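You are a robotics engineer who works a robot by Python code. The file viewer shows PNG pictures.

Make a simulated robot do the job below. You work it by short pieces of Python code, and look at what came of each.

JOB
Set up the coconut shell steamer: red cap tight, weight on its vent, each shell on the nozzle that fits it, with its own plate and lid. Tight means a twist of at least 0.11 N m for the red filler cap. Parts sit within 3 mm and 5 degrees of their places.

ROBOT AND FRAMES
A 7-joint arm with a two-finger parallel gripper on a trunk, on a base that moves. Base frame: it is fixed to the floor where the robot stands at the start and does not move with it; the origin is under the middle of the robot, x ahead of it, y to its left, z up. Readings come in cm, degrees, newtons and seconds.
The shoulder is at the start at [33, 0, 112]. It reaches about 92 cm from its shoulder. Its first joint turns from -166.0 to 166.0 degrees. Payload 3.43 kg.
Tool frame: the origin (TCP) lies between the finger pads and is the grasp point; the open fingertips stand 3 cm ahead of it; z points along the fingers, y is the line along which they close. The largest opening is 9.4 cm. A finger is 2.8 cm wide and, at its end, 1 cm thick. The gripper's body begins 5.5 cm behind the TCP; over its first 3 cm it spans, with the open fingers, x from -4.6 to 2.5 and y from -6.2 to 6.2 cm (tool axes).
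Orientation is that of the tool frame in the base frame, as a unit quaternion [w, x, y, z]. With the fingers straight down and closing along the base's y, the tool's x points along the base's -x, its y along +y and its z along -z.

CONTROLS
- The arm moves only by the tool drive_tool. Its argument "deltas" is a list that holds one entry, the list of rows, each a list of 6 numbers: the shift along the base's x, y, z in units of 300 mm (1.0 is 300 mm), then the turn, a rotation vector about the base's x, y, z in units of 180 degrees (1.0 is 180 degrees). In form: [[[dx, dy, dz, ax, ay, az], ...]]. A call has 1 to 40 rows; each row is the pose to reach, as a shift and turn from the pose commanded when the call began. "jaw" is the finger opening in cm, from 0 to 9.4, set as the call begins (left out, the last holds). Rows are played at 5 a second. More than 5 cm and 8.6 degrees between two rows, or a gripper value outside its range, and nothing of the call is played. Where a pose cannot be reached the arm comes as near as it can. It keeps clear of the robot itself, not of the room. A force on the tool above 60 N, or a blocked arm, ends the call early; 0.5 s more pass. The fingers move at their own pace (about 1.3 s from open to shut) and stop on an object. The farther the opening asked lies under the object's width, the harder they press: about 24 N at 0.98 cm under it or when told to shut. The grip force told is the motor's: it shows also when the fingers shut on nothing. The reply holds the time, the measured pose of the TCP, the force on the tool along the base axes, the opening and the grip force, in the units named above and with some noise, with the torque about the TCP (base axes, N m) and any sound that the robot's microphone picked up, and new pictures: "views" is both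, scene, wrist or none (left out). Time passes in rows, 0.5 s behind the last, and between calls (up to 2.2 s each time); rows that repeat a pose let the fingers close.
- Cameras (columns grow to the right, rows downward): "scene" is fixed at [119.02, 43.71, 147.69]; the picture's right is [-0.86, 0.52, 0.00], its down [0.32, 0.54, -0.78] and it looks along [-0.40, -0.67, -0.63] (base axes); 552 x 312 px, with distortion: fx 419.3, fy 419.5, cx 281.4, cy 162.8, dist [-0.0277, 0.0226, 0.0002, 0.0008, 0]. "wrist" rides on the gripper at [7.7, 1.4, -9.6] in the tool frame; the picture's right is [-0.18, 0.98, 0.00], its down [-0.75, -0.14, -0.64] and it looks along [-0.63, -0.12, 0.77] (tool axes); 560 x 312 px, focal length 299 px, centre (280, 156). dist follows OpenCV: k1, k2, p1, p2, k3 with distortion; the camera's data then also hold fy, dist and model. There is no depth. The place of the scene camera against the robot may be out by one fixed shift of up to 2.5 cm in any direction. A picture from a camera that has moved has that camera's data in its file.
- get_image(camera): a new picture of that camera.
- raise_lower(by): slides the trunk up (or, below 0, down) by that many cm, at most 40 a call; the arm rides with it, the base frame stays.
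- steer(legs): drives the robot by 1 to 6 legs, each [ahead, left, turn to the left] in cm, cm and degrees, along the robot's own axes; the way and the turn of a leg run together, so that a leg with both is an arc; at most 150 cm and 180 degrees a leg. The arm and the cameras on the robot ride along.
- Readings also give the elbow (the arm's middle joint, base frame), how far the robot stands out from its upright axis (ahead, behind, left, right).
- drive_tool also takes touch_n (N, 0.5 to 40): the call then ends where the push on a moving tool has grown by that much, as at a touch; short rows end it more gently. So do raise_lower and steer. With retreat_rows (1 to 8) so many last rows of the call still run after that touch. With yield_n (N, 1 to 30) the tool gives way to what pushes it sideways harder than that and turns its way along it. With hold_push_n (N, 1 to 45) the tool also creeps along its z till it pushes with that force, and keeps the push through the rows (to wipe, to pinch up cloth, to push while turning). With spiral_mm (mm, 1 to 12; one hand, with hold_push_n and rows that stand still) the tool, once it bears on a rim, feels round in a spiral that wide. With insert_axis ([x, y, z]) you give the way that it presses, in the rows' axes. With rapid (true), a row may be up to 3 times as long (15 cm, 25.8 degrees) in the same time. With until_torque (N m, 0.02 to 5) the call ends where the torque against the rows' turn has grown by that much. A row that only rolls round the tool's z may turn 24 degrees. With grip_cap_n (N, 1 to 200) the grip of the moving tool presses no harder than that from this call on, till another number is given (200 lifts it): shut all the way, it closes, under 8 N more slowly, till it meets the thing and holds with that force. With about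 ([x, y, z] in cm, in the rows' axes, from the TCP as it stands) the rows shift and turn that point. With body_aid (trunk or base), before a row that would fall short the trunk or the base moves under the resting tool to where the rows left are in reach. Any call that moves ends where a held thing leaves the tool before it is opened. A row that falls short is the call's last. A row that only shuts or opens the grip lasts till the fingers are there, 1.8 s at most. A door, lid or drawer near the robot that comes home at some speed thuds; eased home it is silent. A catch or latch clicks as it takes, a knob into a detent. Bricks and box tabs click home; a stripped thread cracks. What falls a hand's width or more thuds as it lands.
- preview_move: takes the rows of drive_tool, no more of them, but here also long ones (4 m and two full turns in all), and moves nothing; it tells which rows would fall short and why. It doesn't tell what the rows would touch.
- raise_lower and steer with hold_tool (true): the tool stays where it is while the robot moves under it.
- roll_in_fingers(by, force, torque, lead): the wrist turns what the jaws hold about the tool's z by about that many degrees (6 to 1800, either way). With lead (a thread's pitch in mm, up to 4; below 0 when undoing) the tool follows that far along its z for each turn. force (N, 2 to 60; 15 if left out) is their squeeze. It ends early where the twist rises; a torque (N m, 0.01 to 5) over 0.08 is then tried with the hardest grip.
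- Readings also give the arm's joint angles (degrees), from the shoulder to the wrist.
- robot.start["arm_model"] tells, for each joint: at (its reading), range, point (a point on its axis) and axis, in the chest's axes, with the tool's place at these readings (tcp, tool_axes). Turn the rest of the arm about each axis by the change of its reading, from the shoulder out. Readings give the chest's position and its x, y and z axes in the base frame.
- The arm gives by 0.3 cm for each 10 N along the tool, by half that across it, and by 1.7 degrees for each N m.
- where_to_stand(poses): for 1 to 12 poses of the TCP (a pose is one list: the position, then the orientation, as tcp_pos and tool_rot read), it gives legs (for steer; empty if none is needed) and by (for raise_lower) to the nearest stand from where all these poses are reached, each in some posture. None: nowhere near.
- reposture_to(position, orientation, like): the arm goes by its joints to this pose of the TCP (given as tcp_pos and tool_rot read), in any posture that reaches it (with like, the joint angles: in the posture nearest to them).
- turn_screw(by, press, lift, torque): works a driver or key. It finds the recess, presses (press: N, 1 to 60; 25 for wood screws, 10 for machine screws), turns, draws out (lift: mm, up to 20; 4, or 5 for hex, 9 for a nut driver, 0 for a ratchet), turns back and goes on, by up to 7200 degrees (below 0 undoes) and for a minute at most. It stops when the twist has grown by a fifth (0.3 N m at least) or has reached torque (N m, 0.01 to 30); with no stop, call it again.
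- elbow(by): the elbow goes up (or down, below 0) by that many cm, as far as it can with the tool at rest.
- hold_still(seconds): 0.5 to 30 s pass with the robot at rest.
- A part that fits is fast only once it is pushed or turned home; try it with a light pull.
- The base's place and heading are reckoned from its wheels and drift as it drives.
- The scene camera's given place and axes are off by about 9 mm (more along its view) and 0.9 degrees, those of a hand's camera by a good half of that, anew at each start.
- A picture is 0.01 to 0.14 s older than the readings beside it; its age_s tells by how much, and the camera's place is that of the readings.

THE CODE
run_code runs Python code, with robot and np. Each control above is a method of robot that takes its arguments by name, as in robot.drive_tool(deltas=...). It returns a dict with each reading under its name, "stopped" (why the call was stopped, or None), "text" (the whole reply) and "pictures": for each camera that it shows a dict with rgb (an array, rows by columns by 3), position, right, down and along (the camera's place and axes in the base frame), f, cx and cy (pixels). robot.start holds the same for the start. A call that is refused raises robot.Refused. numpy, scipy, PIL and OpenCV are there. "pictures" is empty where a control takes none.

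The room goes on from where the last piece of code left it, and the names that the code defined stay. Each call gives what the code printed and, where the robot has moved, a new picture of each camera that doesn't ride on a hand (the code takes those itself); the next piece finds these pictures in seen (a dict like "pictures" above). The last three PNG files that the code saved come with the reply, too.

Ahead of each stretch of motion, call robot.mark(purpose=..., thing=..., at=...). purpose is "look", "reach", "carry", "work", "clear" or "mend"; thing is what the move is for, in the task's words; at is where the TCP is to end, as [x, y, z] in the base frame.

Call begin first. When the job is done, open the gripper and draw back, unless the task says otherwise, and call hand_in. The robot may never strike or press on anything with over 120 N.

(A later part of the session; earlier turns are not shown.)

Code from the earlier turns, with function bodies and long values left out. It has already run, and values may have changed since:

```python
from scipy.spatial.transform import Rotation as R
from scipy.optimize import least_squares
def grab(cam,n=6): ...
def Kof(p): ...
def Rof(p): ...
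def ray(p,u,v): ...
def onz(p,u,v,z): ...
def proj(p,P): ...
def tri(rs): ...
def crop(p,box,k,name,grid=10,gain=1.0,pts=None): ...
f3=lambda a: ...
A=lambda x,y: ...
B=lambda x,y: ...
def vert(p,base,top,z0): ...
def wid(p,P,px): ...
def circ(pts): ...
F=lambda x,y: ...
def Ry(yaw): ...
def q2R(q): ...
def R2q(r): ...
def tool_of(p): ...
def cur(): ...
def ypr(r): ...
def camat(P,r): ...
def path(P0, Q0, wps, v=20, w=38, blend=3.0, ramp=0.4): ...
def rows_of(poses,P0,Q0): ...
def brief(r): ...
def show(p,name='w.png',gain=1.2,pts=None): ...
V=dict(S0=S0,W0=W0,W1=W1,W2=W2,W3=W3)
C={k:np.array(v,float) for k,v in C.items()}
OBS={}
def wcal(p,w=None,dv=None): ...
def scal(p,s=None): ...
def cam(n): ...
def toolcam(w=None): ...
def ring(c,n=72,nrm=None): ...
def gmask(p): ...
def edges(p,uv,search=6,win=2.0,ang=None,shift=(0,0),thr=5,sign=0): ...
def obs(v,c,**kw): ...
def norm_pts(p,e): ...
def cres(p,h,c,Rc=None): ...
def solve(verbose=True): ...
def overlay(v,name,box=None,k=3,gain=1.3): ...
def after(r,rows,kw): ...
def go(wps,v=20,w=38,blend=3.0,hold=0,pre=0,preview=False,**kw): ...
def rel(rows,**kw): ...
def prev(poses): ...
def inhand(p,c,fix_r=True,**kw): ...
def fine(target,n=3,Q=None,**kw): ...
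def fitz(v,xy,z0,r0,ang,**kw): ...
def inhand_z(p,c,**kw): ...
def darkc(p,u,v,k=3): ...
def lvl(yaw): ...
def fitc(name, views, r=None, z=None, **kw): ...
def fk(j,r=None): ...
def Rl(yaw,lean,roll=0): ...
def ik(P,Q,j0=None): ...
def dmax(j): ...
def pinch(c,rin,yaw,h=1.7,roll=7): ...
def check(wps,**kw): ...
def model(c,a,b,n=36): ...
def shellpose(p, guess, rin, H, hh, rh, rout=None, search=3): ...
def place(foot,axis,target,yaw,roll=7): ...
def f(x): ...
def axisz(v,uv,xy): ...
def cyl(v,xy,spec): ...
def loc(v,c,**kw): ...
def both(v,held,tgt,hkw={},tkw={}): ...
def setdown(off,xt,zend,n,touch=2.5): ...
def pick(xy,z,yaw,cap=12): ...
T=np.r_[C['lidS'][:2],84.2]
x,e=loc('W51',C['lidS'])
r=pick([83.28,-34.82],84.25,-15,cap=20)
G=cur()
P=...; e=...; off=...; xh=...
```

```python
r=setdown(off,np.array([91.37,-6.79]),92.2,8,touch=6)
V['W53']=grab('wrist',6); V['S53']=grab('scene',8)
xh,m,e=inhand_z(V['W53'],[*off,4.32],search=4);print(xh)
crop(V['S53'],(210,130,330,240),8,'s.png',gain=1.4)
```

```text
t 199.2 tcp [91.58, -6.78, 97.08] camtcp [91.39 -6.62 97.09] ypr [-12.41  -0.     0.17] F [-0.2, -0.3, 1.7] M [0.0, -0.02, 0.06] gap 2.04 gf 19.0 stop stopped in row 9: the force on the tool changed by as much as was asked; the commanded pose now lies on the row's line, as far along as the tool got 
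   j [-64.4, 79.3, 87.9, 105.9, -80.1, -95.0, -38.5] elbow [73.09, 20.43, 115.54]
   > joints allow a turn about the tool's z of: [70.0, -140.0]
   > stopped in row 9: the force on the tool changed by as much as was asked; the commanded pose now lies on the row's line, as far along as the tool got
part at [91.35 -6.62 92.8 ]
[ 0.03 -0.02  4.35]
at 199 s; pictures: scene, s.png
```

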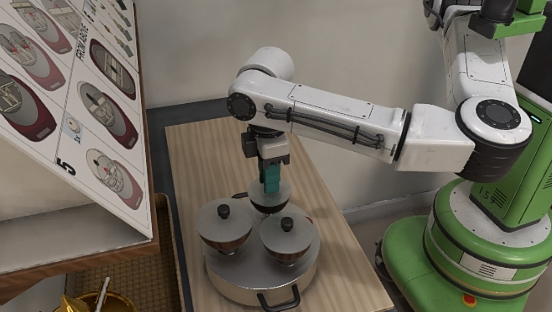

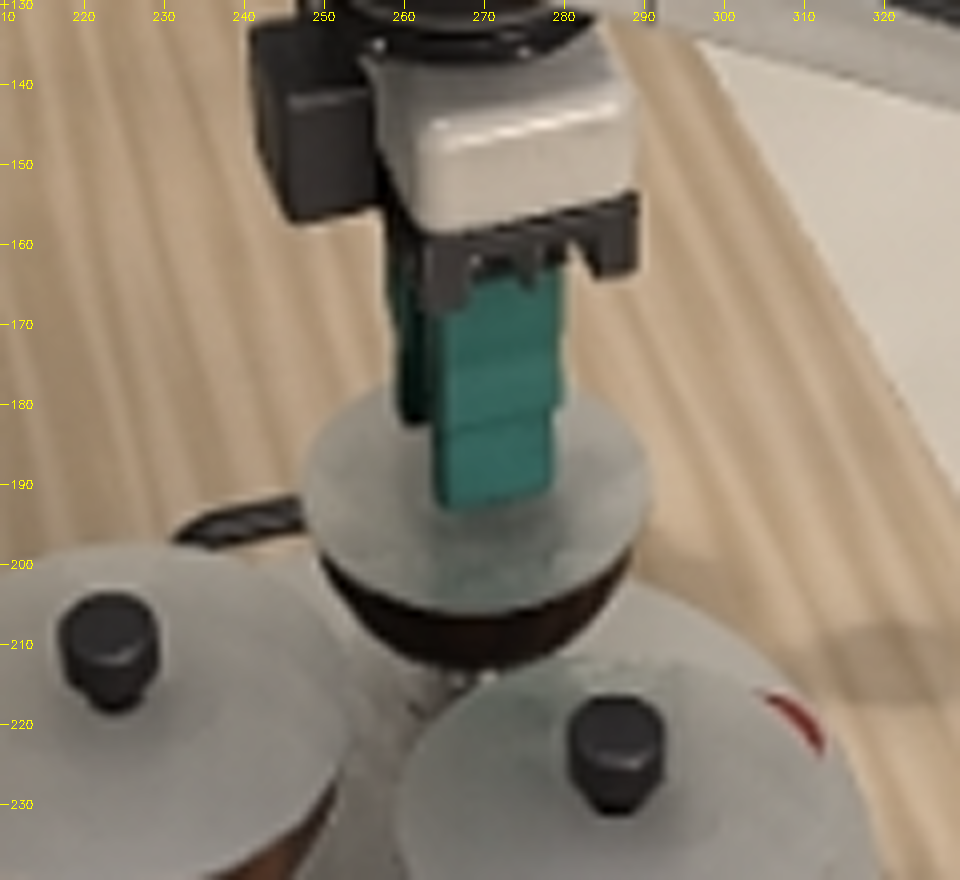

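```python
robot.mark(purpose='clear',thing='small lid',at=[83,-16,107])
P,Q=cur()
go([([P[0],P[1],102.5],Ry(-8)),([83,-16,107],Ry(25))],pre=3,jaw=9.4,v=16,blend=2)
V['W54']=grab('wrist',10);V['S54']=grab('scene',12)
for k,c in dict(fS=[91.38,-6.7,92.85,4.32],fM=[94.17,4.46,93.28,4.82],fL=[102.4,-3.43,93.78,5.32]).items():
    C[k]=np.array(c); fitc(k,['W54','S54'],search=2,r=c[3])
    data=[(cam(v),norm_pts(V[v],e)) for (v,cc),e in OBS.items() if cc==k]
    o=least_squares(lambda x:np.concatenate([cres(p,h,np.r_[x[:3],c[3]],R.from_rotvec(np.radians([x[3],x[4],0])).as_matrix()) for p,h in data]),np.r_[C[k][:3],0,0],loss='cauchy',f_scale=.4);print('   with tilt',o.x)
show(V['W54'],gain=1.3,pts=np.r_[cyl('W54',[98.42,-10.35],[(89.74,.66),(86.15,1.06)])])
crop(V['S54'],(170,150,350,312),6,'s.png',gain=1.4)
```

```text
t 203.0 tcp [82.89, -16.07, 107.03] camtcp [ 82.92 -15.92 107.02] ypr [25.09 -0.23  0.2 ] F [0.0, -0.4, -0.8] M [0.01, -0.02, -0.02] gap 9.37 gf 0.0 stop None 
   j [-52.5, 82.4, 75.5, 120.1, -90.5, -106.6, -101.8] elbow [78.18, 15.59, 118.34]
   > joints allow a turn about the tool's z of: [270.0, -70.0]
fS [91.33 -6.62 92.91  4.32] 0.22 [53, 69]
   with tilt [91.32 -6.62 92.91 -0.38 -0.54]
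fM [94.16  4.51 93.4   4.82] 0.2 [14, 62]
   with tilt [94.13  4.48 93.36 -0.58 -0.31]
fL [102.38  -3.38  93.8    5.32] 0.2 [27, 58]
   with tilt [102.39  -3.4   93.78  -0.47  -0.13]
at 203 s; pictures: scene, w.png, s.png
```

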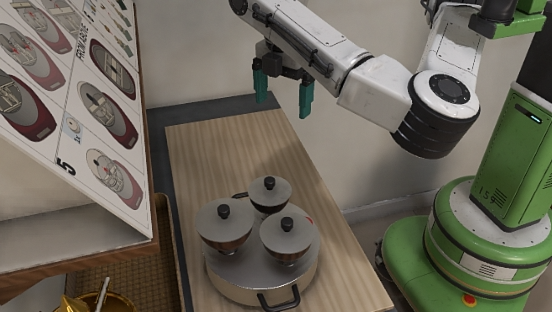

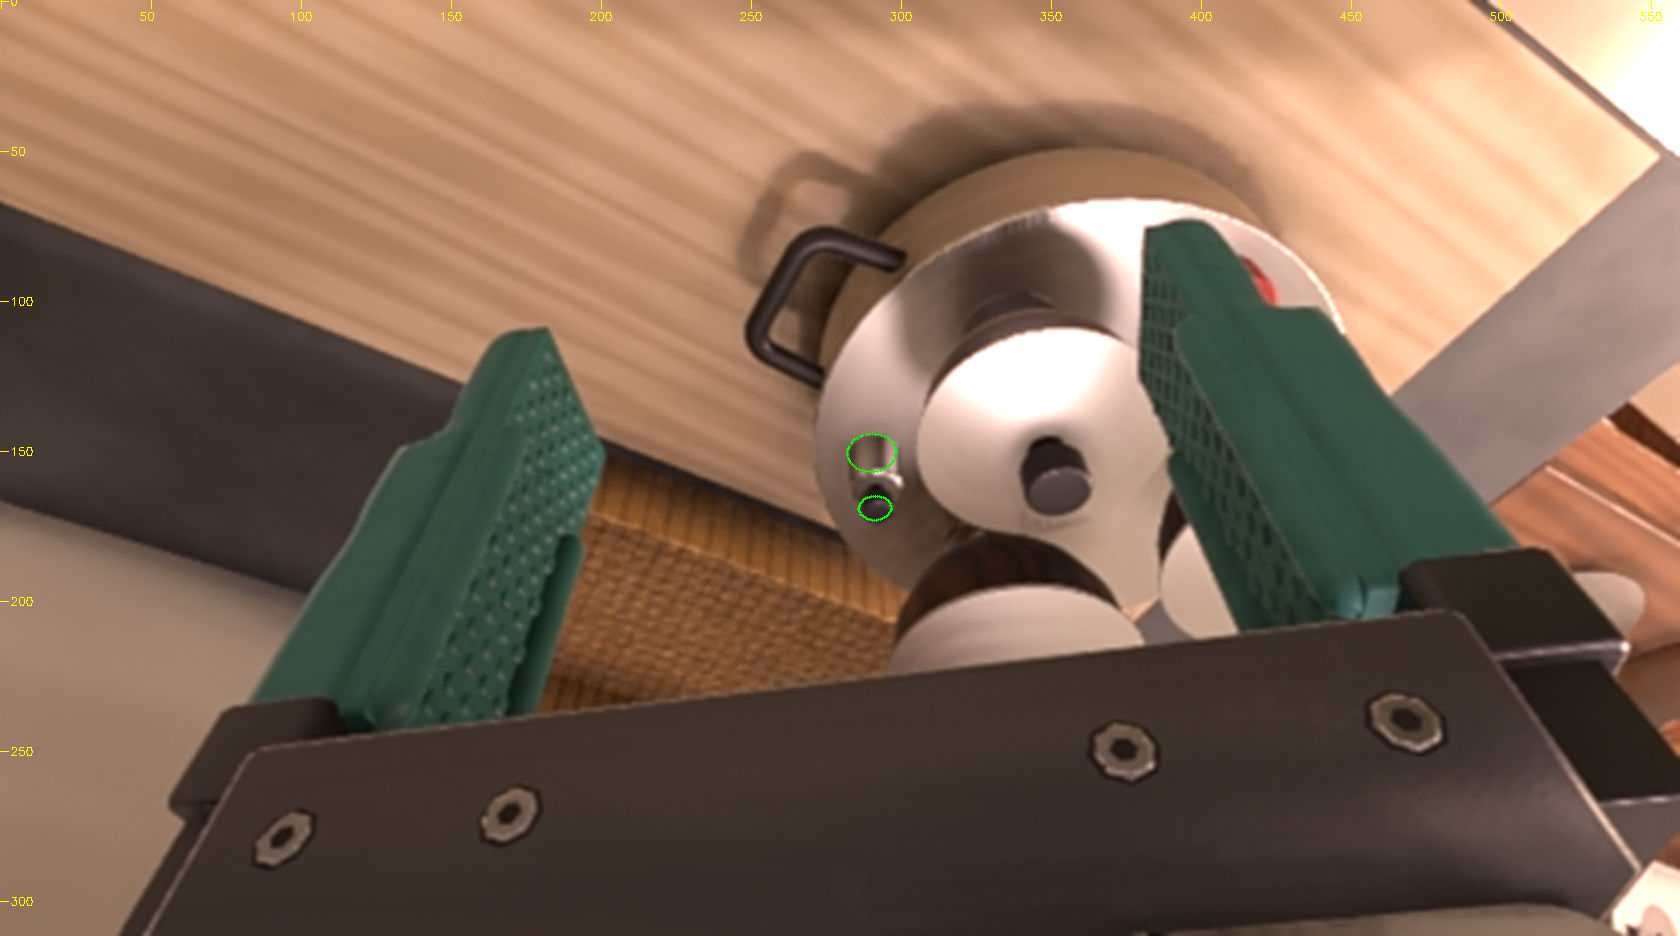

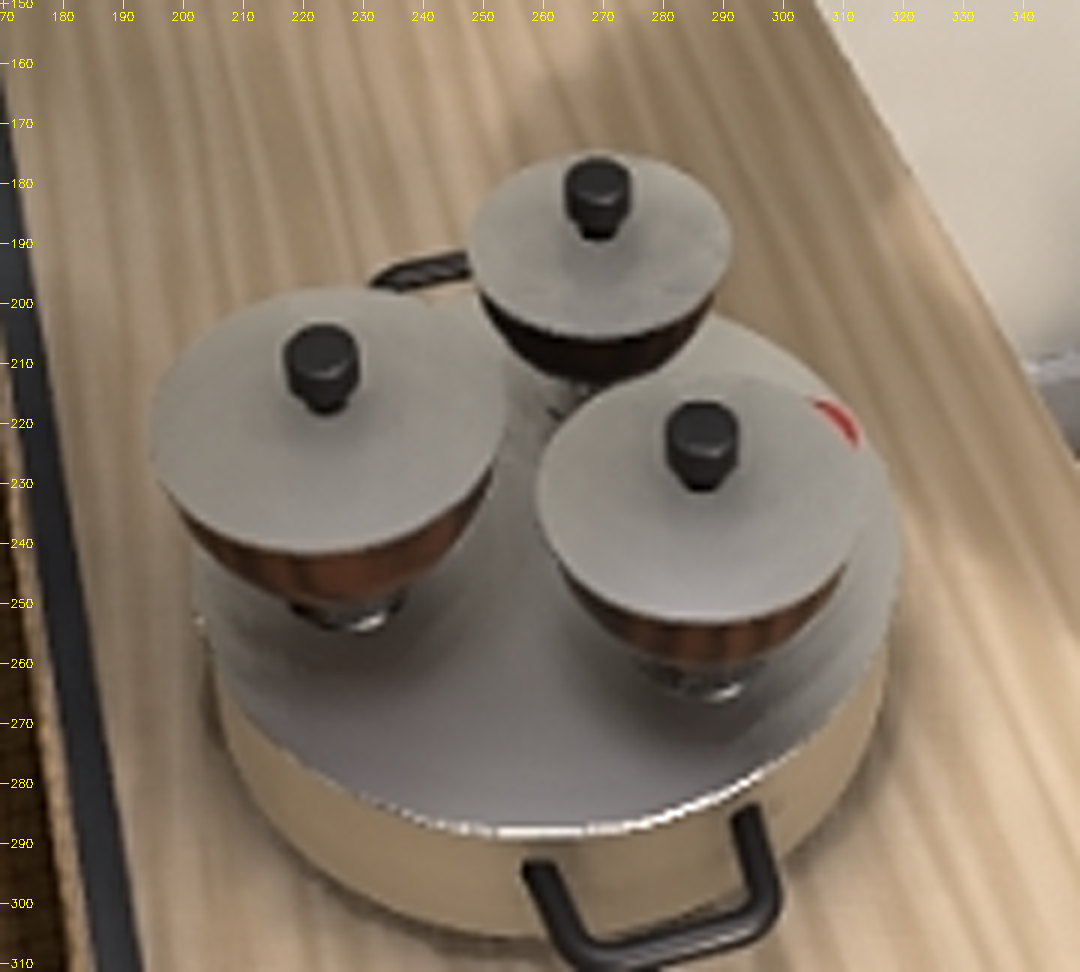

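Request:
hand_in()

```text
Handed in.
```

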